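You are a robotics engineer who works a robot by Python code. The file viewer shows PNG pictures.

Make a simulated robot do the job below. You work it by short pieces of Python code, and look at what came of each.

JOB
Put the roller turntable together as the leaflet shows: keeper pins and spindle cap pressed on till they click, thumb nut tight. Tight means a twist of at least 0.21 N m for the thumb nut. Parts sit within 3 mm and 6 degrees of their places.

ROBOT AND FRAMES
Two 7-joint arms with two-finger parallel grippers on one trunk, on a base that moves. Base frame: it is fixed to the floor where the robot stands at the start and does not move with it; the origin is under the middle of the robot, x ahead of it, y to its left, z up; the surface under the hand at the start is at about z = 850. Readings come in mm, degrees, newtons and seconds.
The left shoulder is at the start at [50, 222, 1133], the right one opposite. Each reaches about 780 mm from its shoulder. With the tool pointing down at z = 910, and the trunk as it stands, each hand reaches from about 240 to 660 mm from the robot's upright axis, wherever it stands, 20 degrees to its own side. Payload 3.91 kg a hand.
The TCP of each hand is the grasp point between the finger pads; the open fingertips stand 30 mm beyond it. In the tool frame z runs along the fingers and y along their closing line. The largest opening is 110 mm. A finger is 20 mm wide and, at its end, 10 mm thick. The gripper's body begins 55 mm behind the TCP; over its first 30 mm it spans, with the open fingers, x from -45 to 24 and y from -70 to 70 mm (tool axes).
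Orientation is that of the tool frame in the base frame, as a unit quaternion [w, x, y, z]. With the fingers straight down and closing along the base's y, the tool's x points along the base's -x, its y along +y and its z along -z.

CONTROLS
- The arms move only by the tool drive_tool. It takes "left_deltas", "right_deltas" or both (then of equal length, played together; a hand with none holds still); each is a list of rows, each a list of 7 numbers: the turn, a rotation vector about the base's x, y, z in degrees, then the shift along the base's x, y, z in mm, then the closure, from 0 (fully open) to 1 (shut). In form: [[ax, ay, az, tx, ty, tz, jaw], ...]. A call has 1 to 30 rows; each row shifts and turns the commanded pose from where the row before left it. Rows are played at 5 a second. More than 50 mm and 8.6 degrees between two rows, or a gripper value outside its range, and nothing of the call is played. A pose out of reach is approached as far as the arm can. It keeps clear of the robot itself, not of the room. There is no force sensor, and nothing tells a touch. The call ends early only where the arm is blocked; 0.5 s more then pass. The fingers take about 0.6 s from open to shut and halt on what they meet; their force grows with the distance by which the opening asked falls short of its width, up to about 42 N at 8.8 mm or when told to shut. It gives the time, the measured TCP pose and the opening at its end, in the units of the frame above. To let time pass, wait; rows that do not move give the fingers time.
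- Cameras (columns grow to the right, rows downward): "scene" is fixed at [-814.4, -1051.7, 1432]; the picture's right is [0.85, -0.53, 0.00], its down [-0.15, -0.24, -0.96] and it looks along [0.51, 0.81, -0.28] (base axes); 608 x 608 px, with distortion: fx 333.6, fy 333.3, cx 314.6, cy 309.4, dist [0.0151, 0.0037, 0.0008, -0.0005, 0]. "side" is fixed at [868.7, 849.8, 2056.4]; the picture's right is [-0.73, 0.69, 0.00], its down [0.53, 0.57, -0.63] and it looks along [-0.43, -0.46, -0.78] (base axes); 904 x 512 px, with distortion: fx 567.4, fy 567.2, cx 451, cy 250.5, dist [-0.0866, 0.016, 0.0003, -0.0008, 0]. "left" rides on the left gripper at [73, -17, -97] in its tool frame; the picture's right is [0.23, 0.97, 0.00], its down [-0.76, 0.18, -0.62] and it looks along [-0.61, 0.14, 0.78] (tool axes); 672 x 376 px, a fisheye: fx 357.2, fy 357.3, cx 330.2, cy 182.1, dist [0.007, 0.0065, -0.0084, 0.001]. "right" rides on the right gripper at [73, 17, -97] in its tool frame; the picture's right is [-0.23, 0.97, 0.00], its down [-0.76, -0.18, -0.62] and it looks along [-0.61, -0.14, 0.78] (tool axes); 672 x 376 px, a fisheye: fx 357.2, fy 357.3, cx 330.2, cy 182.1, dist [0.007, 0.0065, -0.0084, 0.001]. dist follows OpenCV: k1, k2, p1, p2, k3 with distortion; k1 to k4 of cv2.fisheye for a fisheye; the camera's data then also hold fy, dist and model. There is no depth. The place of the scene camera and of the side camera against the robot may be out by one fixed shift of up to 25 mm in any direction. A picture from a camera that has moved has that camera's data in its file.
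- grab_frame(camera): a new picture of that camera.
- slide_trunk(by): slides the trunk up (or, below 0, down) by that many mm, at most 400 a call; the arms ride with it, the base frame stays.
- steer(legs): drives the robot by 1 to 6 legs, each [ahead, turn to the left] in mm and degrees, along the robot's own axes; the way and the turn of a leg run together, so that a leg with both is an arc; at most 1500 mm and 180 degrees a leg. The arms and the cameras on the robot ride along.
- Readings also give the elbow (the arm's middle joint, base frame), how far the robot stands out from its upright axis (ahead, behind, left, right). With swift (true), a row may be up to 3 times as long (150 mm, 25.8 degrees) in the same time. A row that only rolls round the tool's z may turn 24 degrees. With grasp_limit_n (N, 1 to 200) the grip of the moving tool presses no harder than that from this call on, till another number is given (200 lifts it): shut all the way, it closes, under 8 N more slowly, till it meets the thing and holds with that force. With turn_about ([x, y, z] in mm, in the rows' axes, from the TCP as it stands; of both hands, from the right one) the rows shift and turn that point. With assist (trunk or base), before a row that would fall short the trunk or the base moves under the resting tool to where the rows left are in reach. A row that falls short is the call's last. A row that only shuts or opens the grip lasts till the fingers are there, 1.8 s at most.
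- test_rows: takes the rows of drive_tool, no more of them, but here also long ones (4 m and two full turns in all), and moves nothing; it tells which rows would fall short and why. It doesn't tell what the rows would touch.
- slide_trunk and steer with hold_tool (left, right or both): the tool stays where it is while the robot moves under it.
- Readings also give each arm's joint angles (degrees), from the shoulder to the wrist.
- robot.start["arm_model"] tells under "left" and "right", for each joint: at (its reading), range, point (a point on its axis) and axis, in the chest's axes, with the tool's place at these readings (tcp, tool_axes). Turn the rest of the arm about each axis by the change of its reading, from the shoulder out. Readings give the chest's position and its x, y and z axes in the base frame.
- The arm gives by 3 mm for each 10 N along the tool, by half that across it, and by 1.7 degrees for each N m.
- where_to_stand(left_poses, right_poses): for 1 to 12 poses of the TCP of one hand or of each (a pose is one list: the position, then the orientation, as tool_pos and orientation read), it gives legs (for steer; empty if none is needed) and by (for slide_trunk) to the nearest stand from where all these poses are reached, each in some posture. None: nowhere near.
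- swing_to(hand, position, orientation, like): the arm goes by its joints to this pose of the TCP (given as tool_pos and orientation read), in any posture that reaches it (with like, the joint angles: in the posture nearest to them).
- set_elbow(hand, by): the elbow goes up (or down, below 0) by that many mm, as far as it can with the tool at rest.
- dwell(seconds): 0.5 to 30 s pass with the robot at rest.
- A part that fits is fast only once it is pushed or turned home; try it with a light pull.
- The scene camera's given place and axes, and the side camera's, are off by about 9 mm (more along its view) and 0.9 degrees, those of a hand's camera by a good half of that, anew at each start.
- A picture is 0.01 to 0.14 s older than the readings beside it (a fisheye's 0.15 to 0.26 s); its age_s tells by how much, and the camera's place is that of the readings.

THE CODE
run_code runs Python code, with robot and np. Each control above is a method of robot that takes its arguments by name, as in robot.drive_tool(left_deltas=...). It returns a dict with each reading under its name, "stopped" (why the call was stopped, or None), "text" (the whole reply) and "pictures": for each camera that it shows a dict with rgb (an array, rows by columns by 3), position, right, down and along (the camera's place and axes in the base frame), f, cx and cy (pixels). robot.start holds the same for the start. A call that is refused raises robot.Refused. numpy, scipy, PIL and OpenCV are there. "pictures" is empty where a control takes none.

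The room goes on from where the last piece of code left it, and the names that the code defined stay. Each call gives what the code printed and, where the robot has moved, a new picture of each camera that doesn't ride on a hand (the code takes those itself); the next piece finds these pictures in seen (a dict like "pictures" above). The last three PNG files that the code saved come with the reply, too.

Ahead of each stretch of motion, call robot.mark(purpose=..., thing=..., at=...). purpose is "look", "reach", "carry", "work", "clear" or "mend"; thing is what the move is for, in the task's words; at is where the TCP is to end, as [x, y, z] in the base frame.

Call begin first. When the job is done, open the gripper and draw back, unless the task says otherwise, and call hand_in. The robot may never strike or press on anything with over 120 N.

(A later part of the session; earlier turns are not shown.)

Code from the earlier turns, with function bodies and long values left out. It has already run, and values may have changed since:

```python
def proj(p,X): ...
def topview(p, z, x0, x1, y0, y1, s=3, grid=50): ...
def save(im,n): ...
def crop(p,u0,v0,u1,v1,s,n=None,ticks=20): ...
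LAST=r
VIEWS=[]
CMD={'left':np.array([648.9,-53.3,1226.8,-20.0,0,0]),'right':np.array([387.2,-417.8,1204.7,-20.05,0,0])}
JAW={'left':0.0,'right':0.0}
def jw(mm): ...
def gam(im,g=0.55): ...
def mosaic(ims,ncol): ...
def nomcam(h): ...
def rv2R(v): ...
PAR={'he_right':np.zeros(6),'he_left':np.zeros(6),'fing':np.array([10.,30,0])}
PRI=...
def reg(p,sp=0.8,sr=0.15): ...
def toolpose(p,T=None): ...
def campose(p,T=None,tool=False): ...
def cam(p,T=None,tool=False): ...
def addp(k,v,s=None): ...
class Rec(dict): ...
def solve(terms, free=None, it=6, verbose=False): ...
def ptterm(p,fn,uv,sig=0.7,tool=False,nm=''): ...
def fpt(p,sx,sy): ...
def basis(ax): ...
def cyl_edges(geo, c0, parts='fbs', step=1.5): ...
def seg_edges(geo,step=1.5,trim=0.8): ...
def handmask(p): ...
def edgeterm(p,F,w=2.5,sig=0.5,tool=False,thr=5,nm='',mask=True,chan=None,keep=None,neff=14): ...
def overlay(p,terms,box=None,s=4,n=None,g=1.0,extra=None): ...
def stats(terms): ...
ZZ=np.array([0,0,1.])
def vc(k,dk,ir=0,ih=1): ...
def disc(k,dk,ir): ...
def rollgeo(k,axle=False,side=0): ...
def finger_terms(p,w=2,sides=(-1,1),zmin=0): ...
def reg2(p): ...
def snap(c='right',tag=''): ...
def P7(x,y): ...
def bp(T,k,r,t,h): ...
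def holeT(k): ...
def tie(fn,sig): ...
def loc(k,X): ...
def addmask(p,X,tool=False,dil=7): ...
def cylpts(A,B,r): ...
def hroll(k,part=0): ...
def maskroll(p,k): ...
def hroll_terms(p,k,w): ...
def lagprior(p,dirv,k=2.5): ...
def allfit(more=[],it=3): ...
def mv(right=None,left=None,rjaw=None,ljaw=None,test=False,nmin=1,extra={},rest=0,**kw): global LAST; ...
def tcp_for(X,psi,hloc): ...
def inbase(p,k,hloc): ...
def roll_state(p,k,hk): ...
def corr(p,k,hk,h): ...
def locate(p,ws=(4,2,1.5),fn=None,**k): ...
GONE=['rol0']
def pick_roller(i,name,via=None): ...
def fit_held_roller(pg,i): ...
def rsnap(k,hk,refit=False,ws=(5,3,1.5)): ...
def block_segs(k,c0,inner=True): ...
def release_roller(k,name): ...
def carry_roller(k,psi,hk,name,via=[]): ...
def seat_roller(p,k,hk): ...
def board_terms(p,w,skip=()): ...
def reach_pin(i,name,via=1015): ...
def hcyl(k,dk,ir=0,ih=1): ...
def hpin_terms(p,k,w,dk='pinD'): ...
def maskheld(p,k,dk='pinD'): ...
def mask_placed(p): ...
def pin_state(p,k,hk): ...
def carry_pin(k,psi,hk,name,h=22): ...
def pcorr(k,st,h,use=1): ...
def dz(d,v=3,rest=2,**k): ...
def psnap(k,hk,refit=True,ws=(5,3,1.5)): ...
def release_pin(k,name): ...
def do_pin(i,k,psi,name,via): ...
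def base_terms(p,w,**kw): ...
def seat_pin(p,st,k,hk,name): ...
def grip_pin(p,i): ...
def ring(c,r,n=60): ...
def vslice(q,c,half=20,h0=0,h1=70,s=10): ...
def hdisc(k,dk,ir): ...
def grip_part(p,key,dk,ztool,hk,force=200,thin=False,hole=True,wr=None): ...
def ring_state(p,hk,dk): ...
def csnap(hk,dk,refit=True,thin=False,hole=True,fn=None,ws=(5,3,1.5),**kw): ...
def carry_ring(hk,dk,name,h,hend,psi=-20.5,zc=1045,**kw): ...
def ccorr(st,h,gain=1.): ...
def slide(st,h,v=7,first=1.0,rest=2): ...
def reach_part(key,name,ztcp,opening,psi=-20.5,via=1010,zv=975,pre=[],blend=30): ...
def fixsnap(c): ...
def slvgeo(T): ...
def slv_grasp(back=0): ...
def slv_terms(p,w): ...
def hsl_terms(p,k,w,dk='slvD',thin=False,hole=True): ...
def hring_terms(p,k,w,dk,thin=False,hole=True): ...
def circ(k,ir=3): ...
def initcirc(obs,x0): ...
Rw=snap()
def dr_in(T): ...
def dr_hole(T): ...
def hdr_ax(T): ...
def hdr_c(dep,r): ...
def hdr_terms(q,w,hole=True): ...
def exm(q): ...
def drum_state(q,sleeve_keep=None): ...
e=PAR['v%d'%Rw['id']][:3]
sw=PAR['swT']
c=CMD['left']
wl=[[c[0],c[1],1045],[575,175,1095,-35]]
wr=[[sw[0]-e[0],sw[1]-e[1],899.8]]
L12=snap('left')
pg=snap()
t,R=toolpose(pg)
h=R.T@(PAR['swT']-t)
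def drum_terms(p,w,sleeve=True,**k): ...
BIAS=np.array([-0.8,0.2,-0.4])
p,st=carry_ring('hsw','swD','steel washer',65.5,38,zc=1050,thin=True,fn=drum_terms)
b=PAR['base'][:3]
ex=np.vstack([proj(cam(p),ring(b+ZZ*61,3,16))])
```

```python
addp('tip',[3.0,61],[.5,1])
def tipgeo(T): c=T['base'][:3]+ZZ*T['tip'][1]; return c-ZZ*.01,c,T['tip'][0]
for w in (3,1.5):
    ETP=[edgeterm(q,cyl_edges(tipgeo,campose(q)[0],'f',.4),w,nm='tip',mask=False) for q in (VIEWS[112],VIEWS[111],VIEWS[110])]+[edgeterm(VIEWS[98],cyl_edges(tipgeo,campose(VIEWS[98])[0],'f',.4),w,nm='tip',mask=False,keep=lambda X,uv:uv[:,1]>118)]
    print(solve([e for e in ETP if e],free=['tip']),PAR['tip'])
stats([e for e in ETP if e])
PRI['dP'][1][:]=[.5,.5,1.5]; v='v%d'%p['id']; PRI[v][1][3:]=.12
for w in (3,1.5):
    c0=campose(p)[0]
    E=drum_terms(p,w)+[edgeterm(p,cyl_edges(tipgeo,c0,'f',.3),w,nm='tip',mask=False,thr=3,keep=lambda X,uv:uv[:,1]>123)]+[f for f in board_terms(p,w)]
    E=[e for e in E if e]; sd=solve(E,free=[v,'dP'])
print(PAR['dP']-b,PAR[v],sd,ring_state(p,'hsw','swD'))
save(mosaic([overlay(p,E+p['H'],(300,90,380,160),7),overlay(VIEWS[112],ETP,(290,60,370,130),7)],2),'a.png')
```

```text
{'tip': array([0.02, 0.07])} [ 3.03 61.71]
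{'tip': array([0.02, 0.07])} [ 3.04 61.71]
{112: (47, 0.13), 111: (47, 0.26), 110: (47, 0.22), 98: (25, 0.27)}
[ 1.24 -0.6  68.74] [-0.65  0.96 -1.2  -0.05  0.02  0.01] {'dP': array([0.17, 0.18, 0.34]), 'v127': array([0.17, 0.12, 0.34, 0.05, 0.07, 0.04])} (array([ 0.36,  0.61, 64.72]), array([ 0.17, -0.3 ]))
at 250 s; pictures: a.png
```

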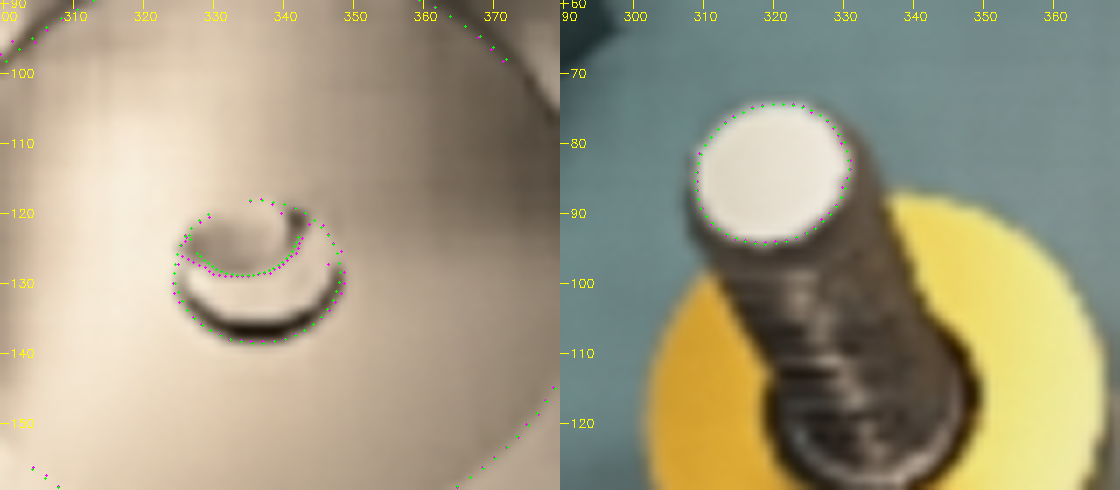

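```python
PRI['dP']=(PAR['dP'].copy(),np.ones(3)*.1)
def drum_terms2(p,w,tip=False,**k):
    E=drum_terms(p,w,sleeve=False)+board_terms(p,w)
    if tip:
        f=edgeterm(p,cyl_edges(tipgeo,campose(p)[0],'f',.4),w,nm='tip',mask=False,thr=4)
        if f: E.append(f)
    return E
st=ring_state(p,'hsw','swD'); slide(st,55,v=3)
p,st=csnap('hsw','swD',thin=True,hole=False,fn=drum_terms2,tip=True); ims=[overlay(p,p['H']+p['E'],(270,50,410,200),4)]
assert st[0][2]<57 and np.abs(st[1]).max()<4
slide(st,38.7,v=4.5)
p,st=csnap('hsw','swD',thin=True,hole=False,fn=drum_terms2,tip=True); ims+=[overlay(p,p['H']+p['E'],(270,50,410,200),4)]
assert st[0][2]<41
c=CMD['right']; robot.mark(purpose='clear',thing='steel washer',at=[c[0],c[1],1030]); mv(rjaw=jw(46),rest=1)
p=snap(); ims+=[overlay(p,[],(270,50,410,200),4)]; save(mosaic(ims,3),'a.png'); Psw=p
save(topview(cam(Rw),879.65,490,545,-360,-305,14,0),'b.png')
```

```text
right t 251.0 cmd [619.7, -83.8, 985.5, -20.5, 0.0, 0.0] err [-1.2, 0.6, -0.9] [-0.13, -0.09, -0.01] w 34.9 q [77, 19, -81, 95, 79, -95, 74] chest [227.0, 92.9, 1210.1] 
{128: (315, 0.17)}
  held [-0.27  0.08 27.43 -0.1   0.77] underside vs base [ 0.08 -1.33 54.94] tilt [ 0.76 -0.32] pose err [-0.55 -0.37 -1.18 -0.04  0.08  0.02]
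right t 252.7 cmd [619.7, -82.5, 969.3, -20.5, 0.0, 0.0] err [-1.2, 1.2, -0.5] [-0.13, -0.09, 0.11] w 34.9 q [76, 19, -82, 94, 77, -93, 74] chest [227.0, 92.8, 1210.1] 
{129: (277, 0.17)}
  held [-0.33  0.11 27.51 -0.03  0.84] underside vs base [ 0.34  0.   38.03] tilt [ 0.92 -0.23] pose err [-0.24 -0.35 -1.77 -0.08  0.15  0.03]
right t 253.5 cmd [619.7, -82.5, 969.3, -20.5, 0.0, 0.0] err [-1.2, 1.1, -0.5] [-0.13, -0.09, 0.11] w 45.8 q [76, 19, -82, 94, 77, -93, 74] chest [227.0, 92.8, 1210.1]
at 254 s; pictures: scene, side, a.png, b.png
```

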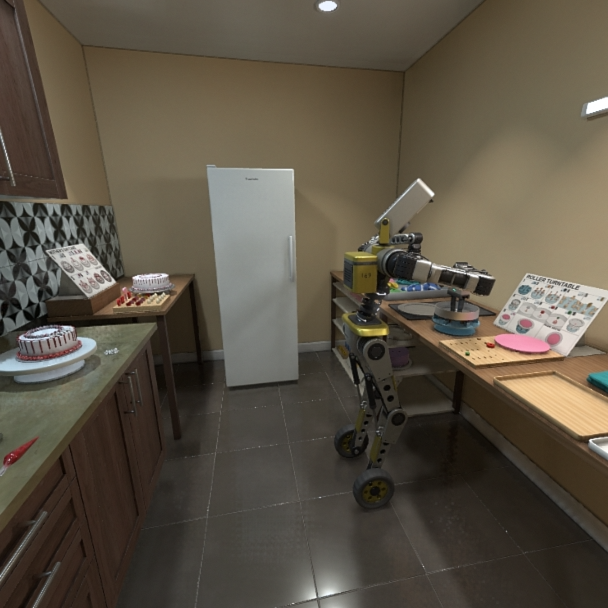

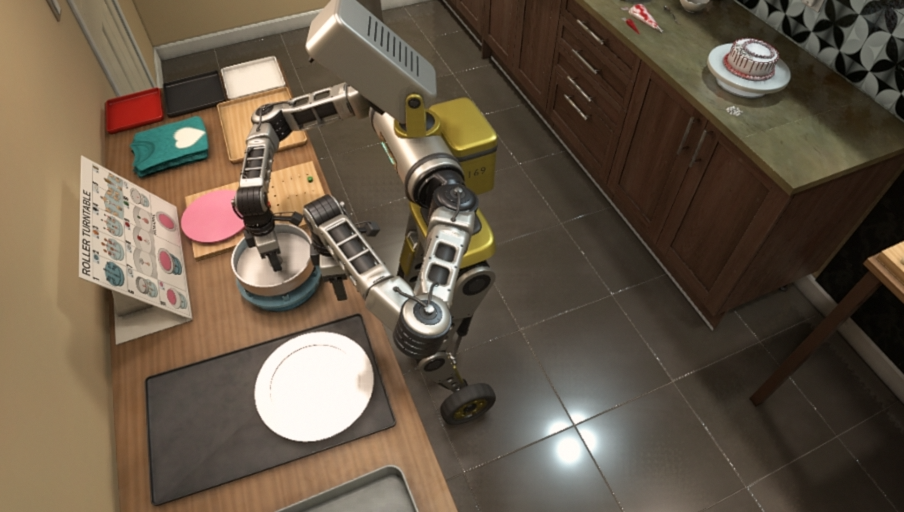

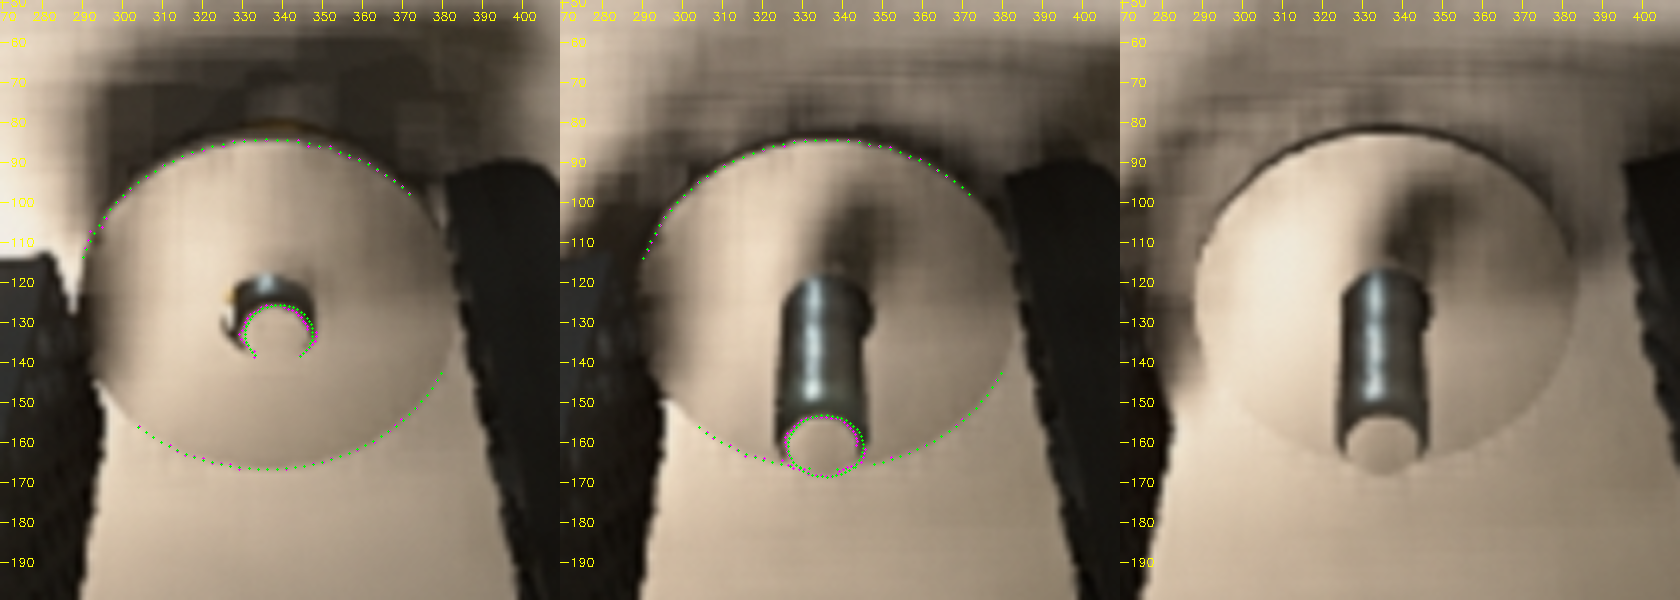

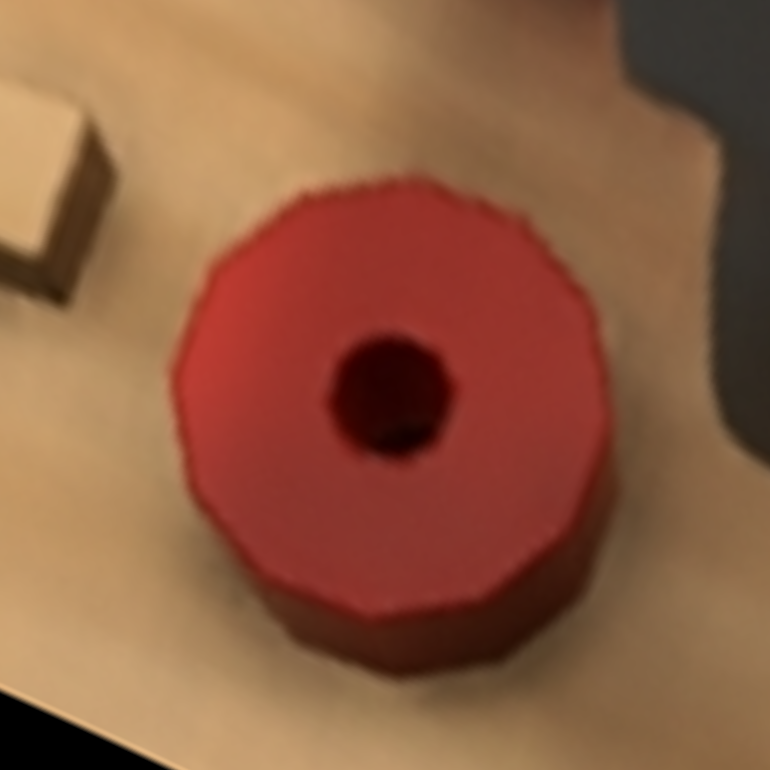

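```python
def reach_part2(key,name,ztcp,opening,psi,via,zstop):
    c=PAR[key]; cur=CMD['right']; xy=c[:2]-BIAS[:2]
    robot.mark(purpose='reach',thing=name,at=[c[0],c[1],ztcp])
    w=[[cur[0],cur[1],via],[xy[0],xy[1],via-15,psi],[xy[0],xy[1],ztcp+1.2]]
    assert 'every row' in mv(right=w,test=True,blend=30)
    mv(right=w,rjaw=[(0,JAW['right']),(0.4,jw(opening))],blend=30,vend=3.5,rest=3)
    p=snap(); PRI['v%d'%p['id']][1][:3]=1.5; p['E']=locate(p,(5,3,1.5),board_terms); t,R=toolpose(p); print(key,'in tool',R.T@(c[:3]-t),PAR['v%d'%p['id']])
    return p
p=reach_part2('nutT','thumb nut',899.8,41,98.5,1045,0)
overlay(p,p['E'],None,2,'a.png');
```

```text
23 rows: every row is in reach
right t 259.6 cmd [517.5, -333.1, 901.0, 98.5, 0.0, 0.0] err [-0.6, 0.2, -1.9] [-0.16, -0.01, -0.06] w 40.9 q [67, 61, -83, 103, 76, -79, -76] chest [227.8, 92.3, 1205.8] 
{131: (190, 0.31)}
nutT in tool [-1.07  0.84 19.3 ] [ 0.19 -0.71 -2.05 -0.07  0.01  0.03]
at 260 s; pictures: scene, side, a.png
```

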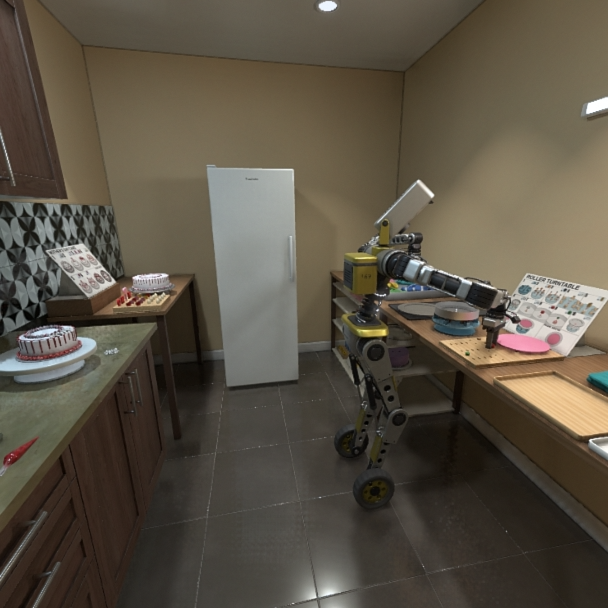

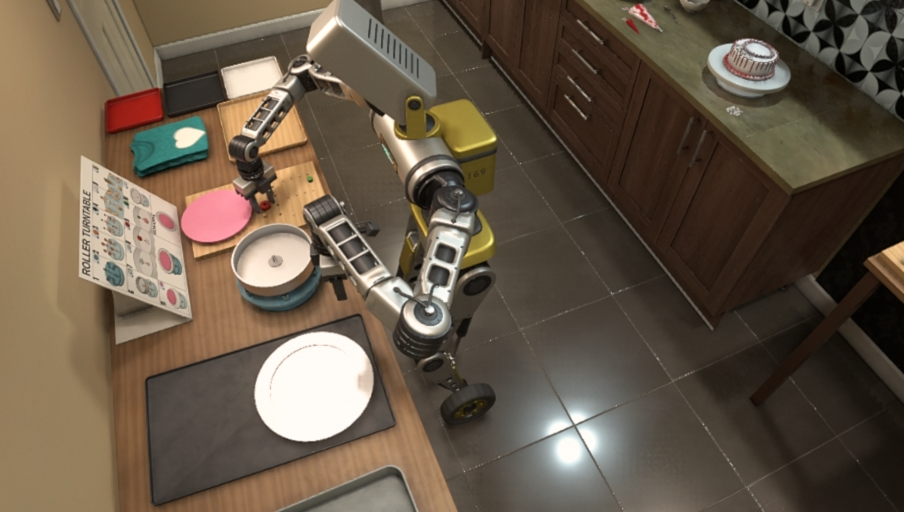

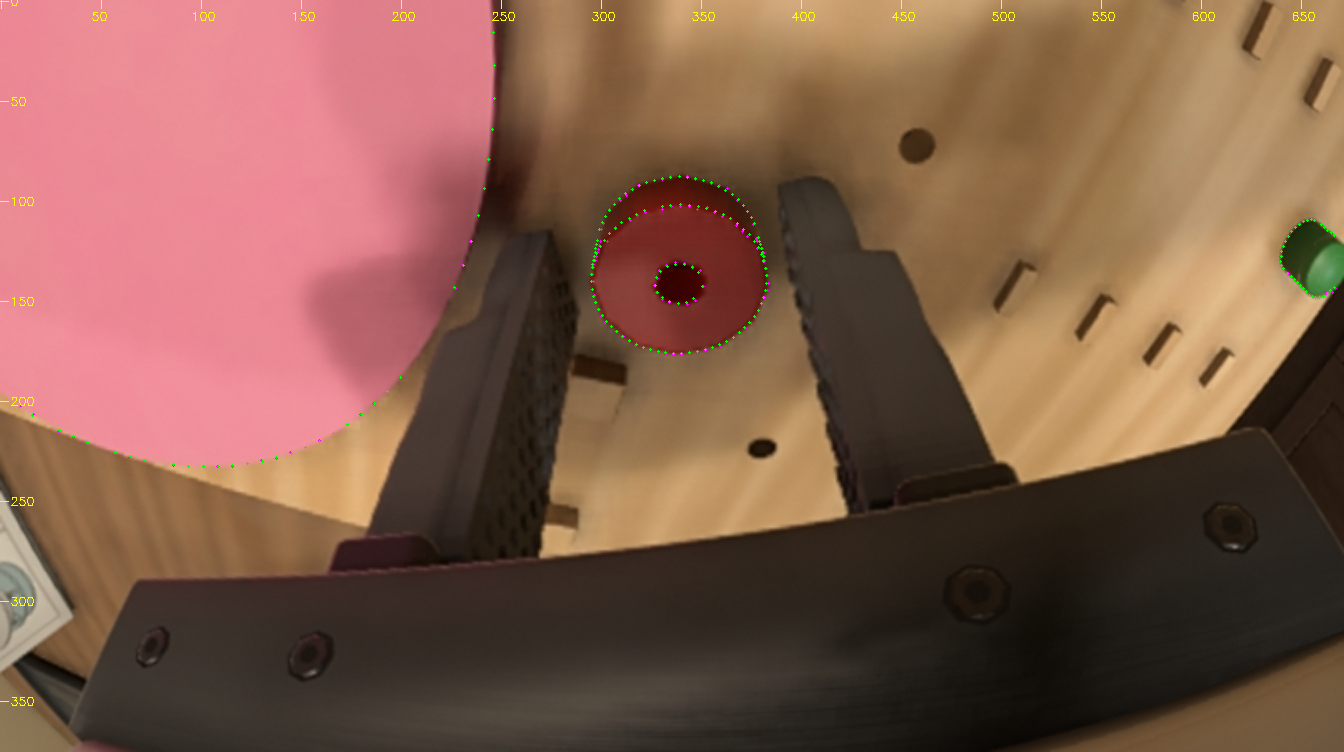

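```python
robot.mark(purpose='reach',thing='thumb nut',at=[516.7,-332.9,900])
pg=grip_part(p,'nutT','nutD',20,'hnut',force=22)
print(PAR['nutD'],LAST.get('right_opening'),[k for k in LAST.keys()])
overlay(pg,pg['H']+pg['E'],(230,110,430,260),5,'a.png')
```

```text
right t 260.1 cmd [516.5, -332.2, 901.7, 98.5, 0.0, 0.0] err [-2.3, 0.1, -2.2] [-0.16, -0.01, -0.06] w 40.9 q [67, 62, -83, 103, 76, -79, -76] chest [227.7, 92.3, 1205.8] 
right t 260.9 cmd [516.5, -332.2, 901.7, 98.5, 0.0, 0.0] err [-2.3, 0.1, -2.3] [-0.16, -0.01, -0.06] w 30.2 q [67, 62, -83, 103, 76, -79, -76] chest [227.8, 92.3, 1205.8] 
{132: (75, 0.12)}
from board [ 0.38 -0.7  19.59]
hnut [ 0.19 -0.04 19.34 -0.42  0.52]
[15.59 11.72  4.16] None ['stopped', 'text', 'time', 'left_tool_pos', 'left_orientation', 'left_grip_width', 'left_joint angles', 'left_elbow', 'right_tool_pos', 'right_orientation', 'right_grip_width', 'right_joint angles', 'right_elbow', "right joints allow a turn about the tool's z of", 'trunk travel left (down, up)', 'robot x, y, heading', 'stands out', 'chest position', 'chest axes', 'pictures']
at 261 s; pictures: scene, side, a.png
```

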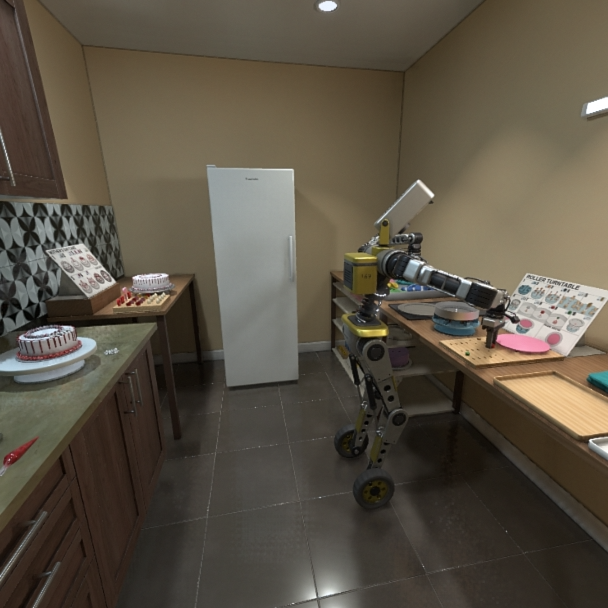

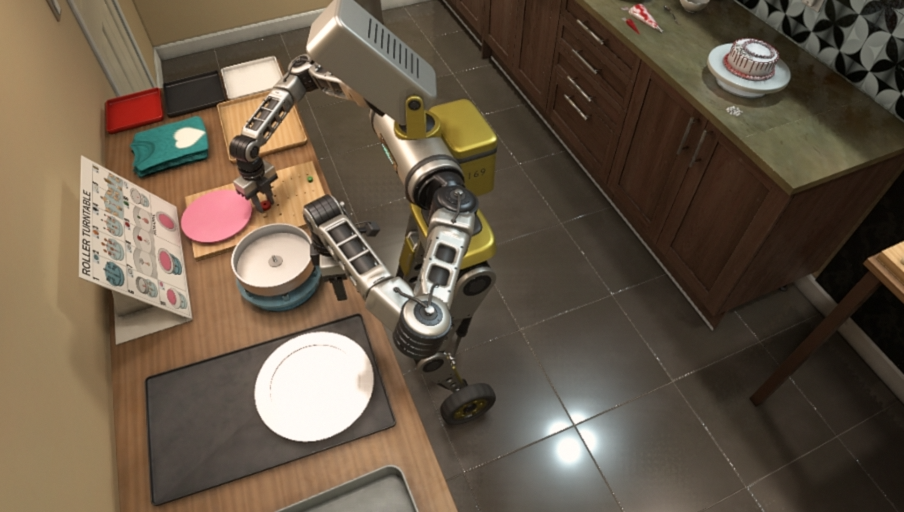

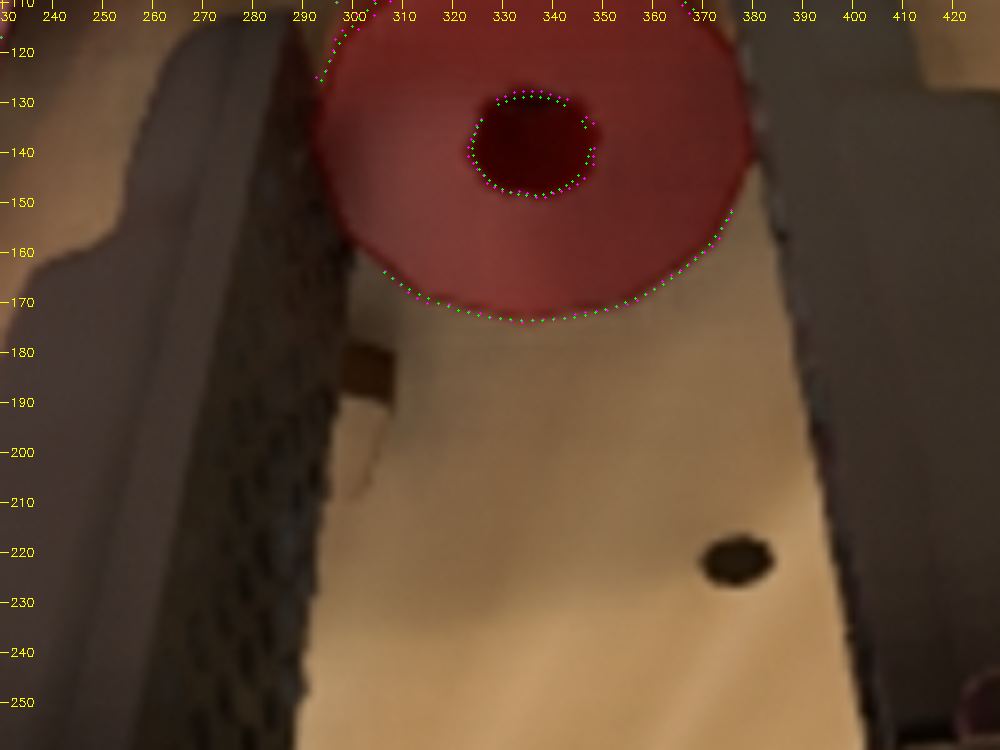

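```python
print(LAST["right joints allow a turn about the tool's z of"])
t=tcp_for(PAR['base'][:3]+ZZ*68,205,hcyl('hnut','nutD')(PAR)[0])-BIAS; cur=CMD['right']
print(t)
print(mv(right=[[cur[0],cur[1],1020],[t[0],t[1],1050,205],list(t)],test=True,blend=35))
p,st=carry_ring('hnut','nutD','thumb nut',68,40,psi=205,zc=1050,fn=drum_terms2)
print(LAST["right joints allow a turn about the tool's z of"])
overlay(p,p['H']+p['E'],None,2,'a.png')
```

```text
[250.0, -90.0]
[619.85 -83.14 999.45]
20 rows: every row is in reach
every row is in reach
21 rows: every row is in reach
right t 266.4 cmd [619.8, -83.1, 999.5, 205.0, 0.0, 0.0] err [-1.1, -1.2, -2.5] [0.02, -0.11, 0.07] w 30.1 q [81, 19, -83, 95, 82, -94, -150] chest [227.1, 92.1, 1210.9] 
{133: (134, 0.11)}
  held [-0.08 -0.05 19.62 -0.37  0.46] underside vs base [ 0.74 -2.34 66.17] tilt [-0.68  0.14] pose err [ 0.14 -2.03 -1.95  0.   -0.11 -0.22]
[330.0, -20.0]
at 266 s; pictures: scene, side, a.png
```

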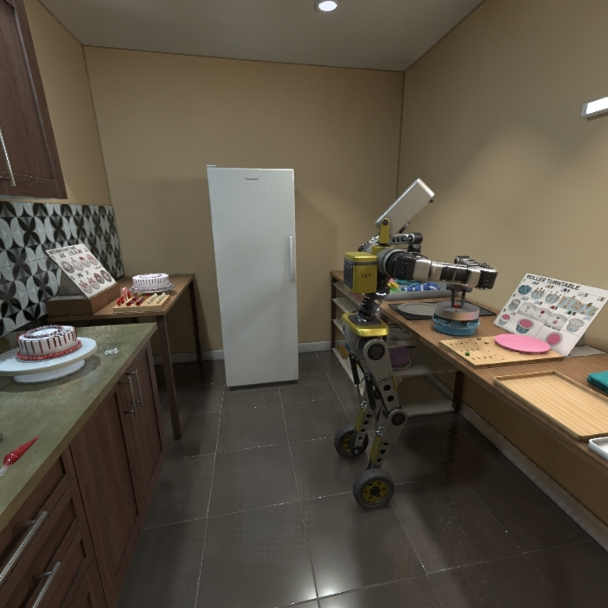

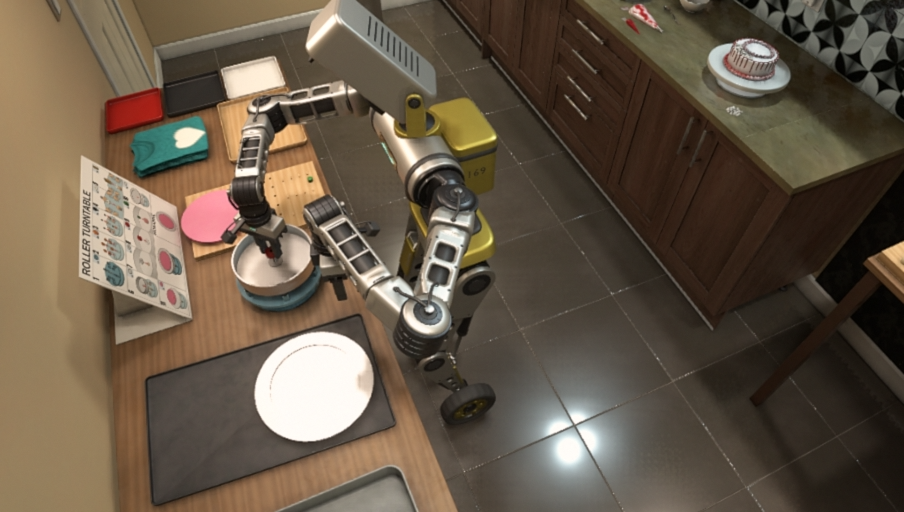

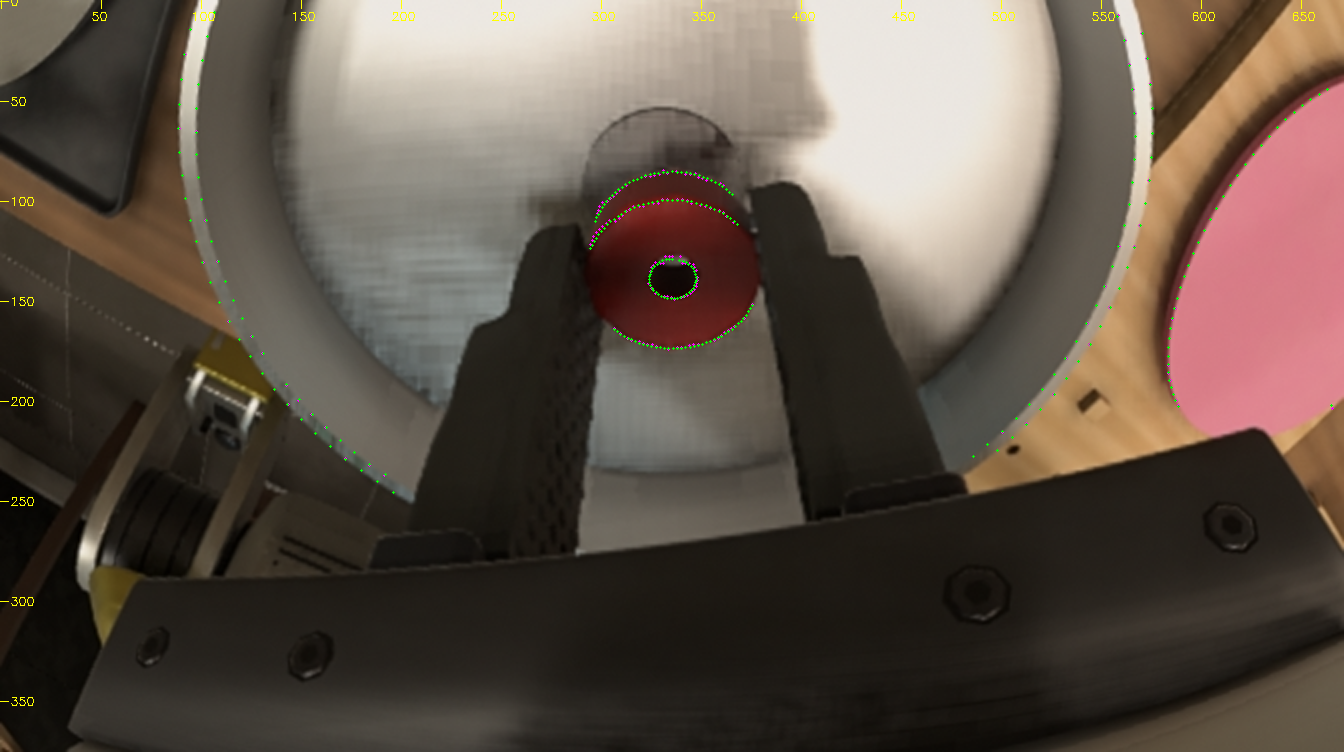

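```python
print([(k,np.round(v,2).tolist()) for k,v in PAR.items() if not k.startswith('v') and len(v)<7 and not k.startswith('pin') and not k.startswith('rol')][-40:])
B=PAR['base'][:3]
ex=proj(cam(p),ring(B+ZZ*39.5,PAR['swD'][0] if 'swD' in PAR else 15,60))
overlay(p,p['H']+p['E'],(270,40,400,180),7,'a.png',g=0.8,extra=ex)
```

```text
[('spT', [621.08, -82.82, 959.07]), ('h186', [529.73, -98.31, 915.68]), ('h126', [561.69, -9.8, 919.03]), ('h66', [654.52, 4.55, 918.71]), ('h6', [713.52, -67.85, 919.79]), ('bc', [394.21, -169.78, 868.16]), ('slvD', [10.9, 34.56, 5.16]), ('nutD', [15.59, 11.72, 4.16]), ('swD', [17.96, 2.0, 4.42]), ('wwD', [16.03, 3.0, 5.16]), ('capD', [7.92, 10.75]), ('base', [619.33, -82.86, 899.99, 8.92]), ('bD', [93.68, 3.06, 20.31, 110.17]), ('spD', [4.95, 60.94, 30.0]), ('hr0', [-0.54, -0.04, 22.78, 0.92, 1.37]), ('hr1', [0.53, -0.19, 23.84, 1.15, 1.5]), ('hr2', [1.36, 0.09, 22.76, 0.6, 0.95]), ('hr3', [-0.05, 0.11, 23.03, 1.21, 0.03]), ('hr4', [1.93, -0.1, 24.21, 1.03, 0.97]), ('hr5', [0.72, -0.03, 22.76, -0.17, 0.76]), ('foot', [100.0, 858.0]), ('mat', [640.36, -391.41, 882.51, 99.89]), ('hp5', [0.07, 0.11, 23.95, 0.03, 0.12]), ('hp4', [-1.34, -0.02, 23.28, -0.11, 1.24]), ('hp3', [0.51, -0.01, 23.35, 0.01, -0.06]), ('hp2', [-0.44, 0.03, 23.47, -0.01, 0.11]), ('hp1', [-0.48, 0.25, 25.53, -0.01, 0.02]), ('hp0', [-0.28, 0.01, 23.15, -0.02, 0.11]), ('hww', [1.29, -0.02, 25.74, -0.54, 0.26]), ('slvL', [453.92, -388.46, 878.91, -14.78]), ('hsl', [13.62, 0.22, 14.81, -0.11, -49.63]), ('slvP', [619.47, -83.7, 938.6]), ('plat', [729.35, 223.81, 869.12, 135.5]), ('drum', [961.72, 93.66, 892.0, 100.62]), ('drD', [96.3, 11.31, 33.16]), ('hdr', [0.8, -97.75, -0.02, -0.09, -0.11]), ('hsw', [-0.33, 0.11, 27.51, -0.03, 0.84]), ('dP', [620.58, -83.46, 968.73]), ('tip',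 [3.04, 61.71]), ('hnut', [-0.08, -0.05, 19.62, -0.37, 0.46])]
at 266 s; pictures: a.png
```

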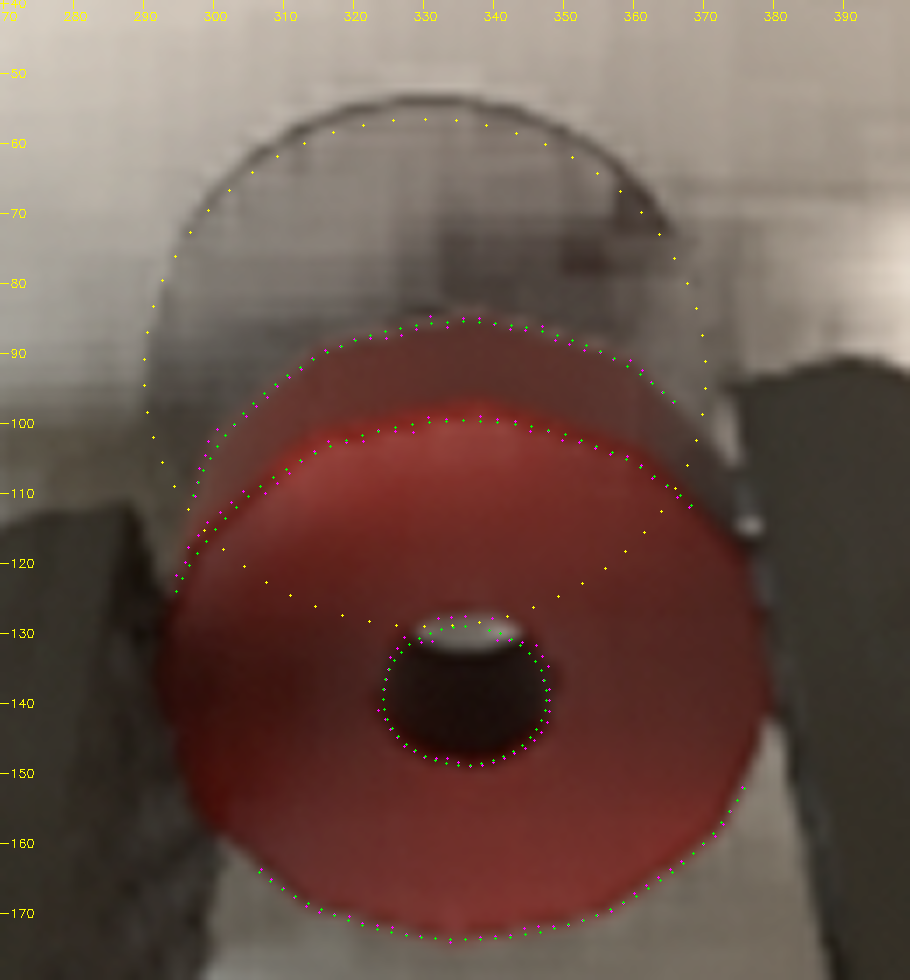

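```python
st[0][:2]+=[-0.3,-0.1]
slide(st,58.5,v=4,first=1.0,rest=3)
p,st=csnap('hnut','nutD',hole=False,fn=drum_terms2)
ex=proj(cam(p),ring(B+ZZ*39.5,PAR['swD'][0],60))
overlay(p,p['H']+p['E'],(270,40,400,180),7,'a.png',g=0.8,extra=ex)
```

```text
right t 267.9 cmd [619.4, -80.7, 991.8, 205.0, 0.0, 0.0] err [-1.8, -2.5, -0.5] [-0.09, -0.14, 0.07] w 30.1 q [80, 19, -84, 95, 81, -93, -150] chest [227.0, 91.9, 1210.9] 
{134: (126, 0.11)}
  held [-0.08 -0.03 19.65 -0.15  0.68] underside vs base [ 0.94  0.1  58.99] tilt [-0.83 -0.  ] pose err [ 0.72 -1.99 -1.43 -0.14 -0.15 -0.21]
at 268 s; pictures: scene, side, a.png
```

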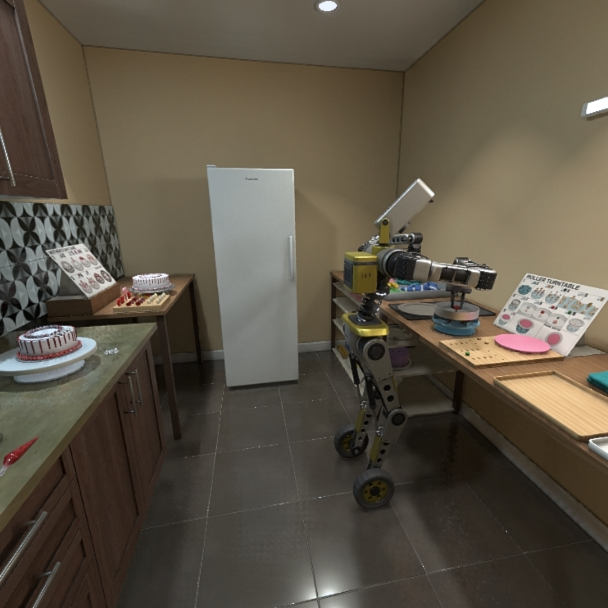

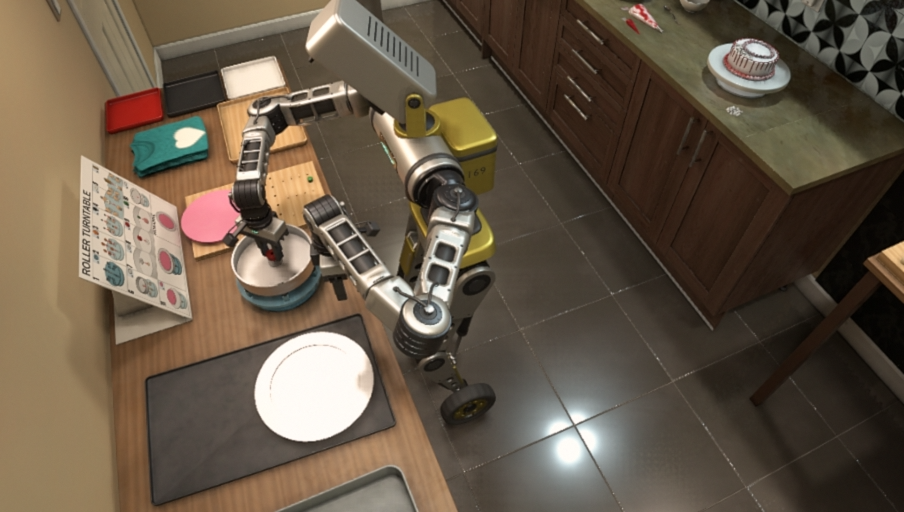

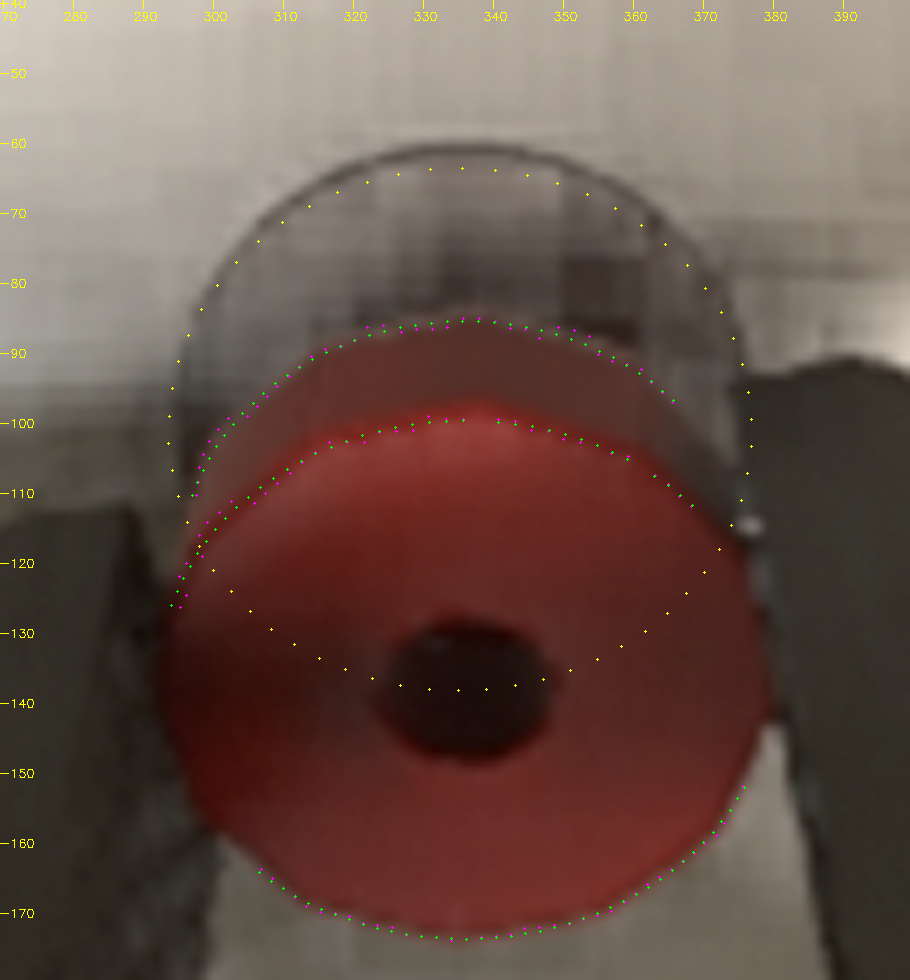

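```python
def nsnap(show=True,refit=True):
    p,st=csnap('hnut','nutD',hole=False,fn=drum_terms2,refit=refit)
    if show:
        ex=proj(cam(p),ring(B+ZZ*39.5,PAR['swD'][0],60))
        overlay(p,p['H']+p['E'],(270,40,400,180),6,'a.png',g=0.8,extra=ex)
    return p,st
for i in range(4):
    c=CMD['right']; mv(right=[[c[0]-(0.3 if i==0 else 0),c[1],c[2]-5]],v=3,acc=3,rest=2)
    p,st=nsnap()
    if PAR['v%d'%p['id']][2]>0.0: break
```

```text
right t 269.1 cmd [619.1, -80.7, 986.8, 205.0, 0.0, 0.0] err [-0.8, -1.7, -1.1] [-0.09, -0.14, 0.07] w 30.1 q [80, 19, -84, 95, 80, -93, -149] chest [227.2, 91.9, 1210.9] 
{135: (121, 0.1)}
  held [-0.07  0.1  19.62  0.28  0.91] underside vs base [ 0.61  0.13 53.88] tilt [-0.94 -0.53] pose err [ 0.59 -1.97 -1.56 -0.11 -0.23 -0.28]
right t 270.2 cmd [619.1, -80.7, 981.8, 205.0, 0.0, 0.0] err [-0.6, -1.4, -0.1] [-0.06, -0.25, 0.07] w 30.1 q [79, 19, -84, 95, 80, -92, -150] chest [227.2, 91.9, 1210.9] 
{136: (116, 0.12)}
  held [-0.13  0.12 19.69  0.42  0.95] underside vs base [ 0.4   0.1  49.07] tilt [-0.94 -0.67] pose err [ 0.41 -1.98 -1.31 -0.11 -0.25 -0.22]
right t 271.3 cmd [619.1, -80.7, 976.8, 205.0, 0.0, 0.0] err [-0.2, -2.1, 0.1] [-0.31, -0.19, -0.18] w 30.1 q [79, 19, -85, 94, 79, -92, -150] chest [226.8, 92.4, 1209.7] 
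{137: (108, 0.12)}
  held [-0.07  0.09 19.7   0.46  0.84] underside vs base [ 0.73 -0.5  44.24] tilt [-0.74 -0.55] pose err [ 0.77 -2.57 -1.14 -0.22 -0.18 -0.3 ]
right t 272.4 cmd [619.1, -80.7, 971.8, 205.0, 0.0, 0.0] err [-0.3, -2.1, 5.1] [-0.31, -0.19, -0.18] w 30.1 q [79, 19, -85, 94, 79, -92, -150] chest [225.8, 92.6, 1211.3] 
{138: (108, 0.12)}
  held [-0.01  0.08 19.69  0.34  0.65] underside vs base [ 0.74 -0.53 44.23] tilt [-0.64 -0.35] pose err [ 0.75 -2.59  3.85 -0.23 -0.19 -0.27]
at 272 s; pictures: scene, side, a.png
```

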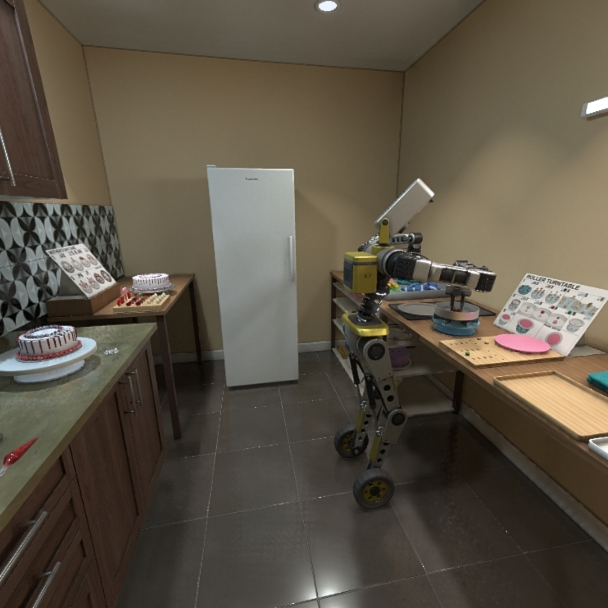

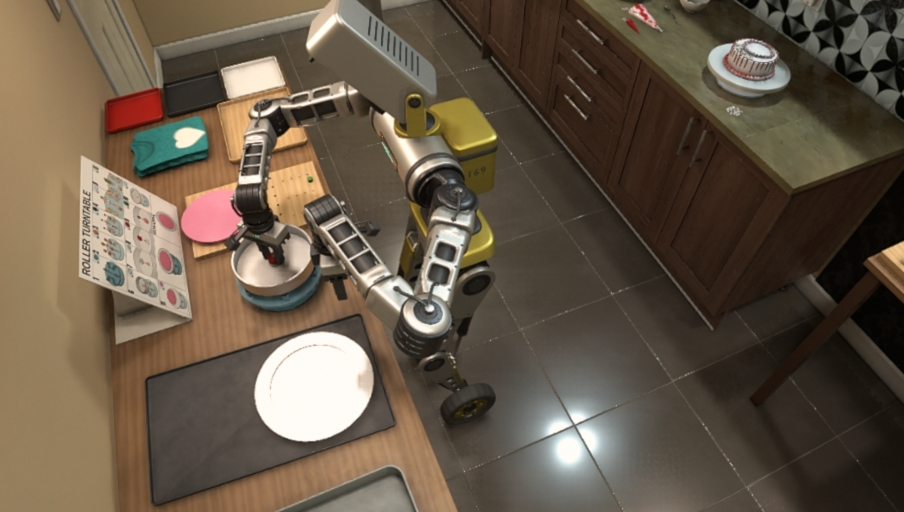

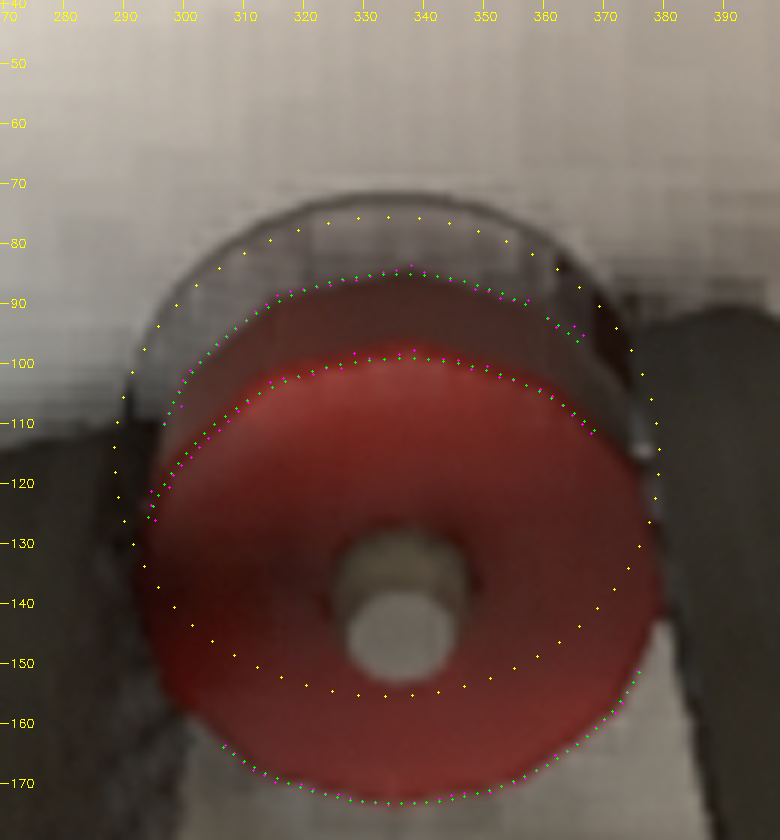

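```python
L0=snap('left')
c=CMD['right']
robot.mark(purpose='work',thing='thumb nut',at=[c[0],c[1],972.5])
def turn(dpsi,ddz=0,dxy=(0,0),wm=14,rest=3,**k):
    c=CMD['right']; return mv(right=[[c[0]+dxy[0],c[1]+dxy[1],c[2]+ddz,c[3]+dpsi]],wmax=wm,v=36,acc=14,rest=rest,**k)
turn(-150,ddz=1.5,dxy=(-0.3,0.3))
p,st=nsnap()
L1=snap('left')
save(np.hstack([crop(L0['rgb'],100,60,200,150,5),crop(L1['rgb'],100,60,200,150,5)]),'b.png')
overlay(p,p['H']+p['E'],None,2,'c.png')
```

```text
right t 275.9 cmd [618.8, -80.4, 973.3, 55.0, 0.0, 0.0] err [-0.0, -1.4, 2.3] [-0.26, -0.0, 0.18] w 30.1 q [71, 17, -75, 94, 73, -99, -2] chest [226.2, 92.6, 1208.0] 
{140: (82, 0.18)}
  held [ 0.12  0.07 19.46  0.07  0.72] underside vs base [ 0.42 -1.24 43.68] tilt [0.37 0.88] pose err [ 1.15 -3.37  1.57 -0.24  0.01  0.05]
at 276 s; pictures: scene, side, a.png, b.png, c.png
```

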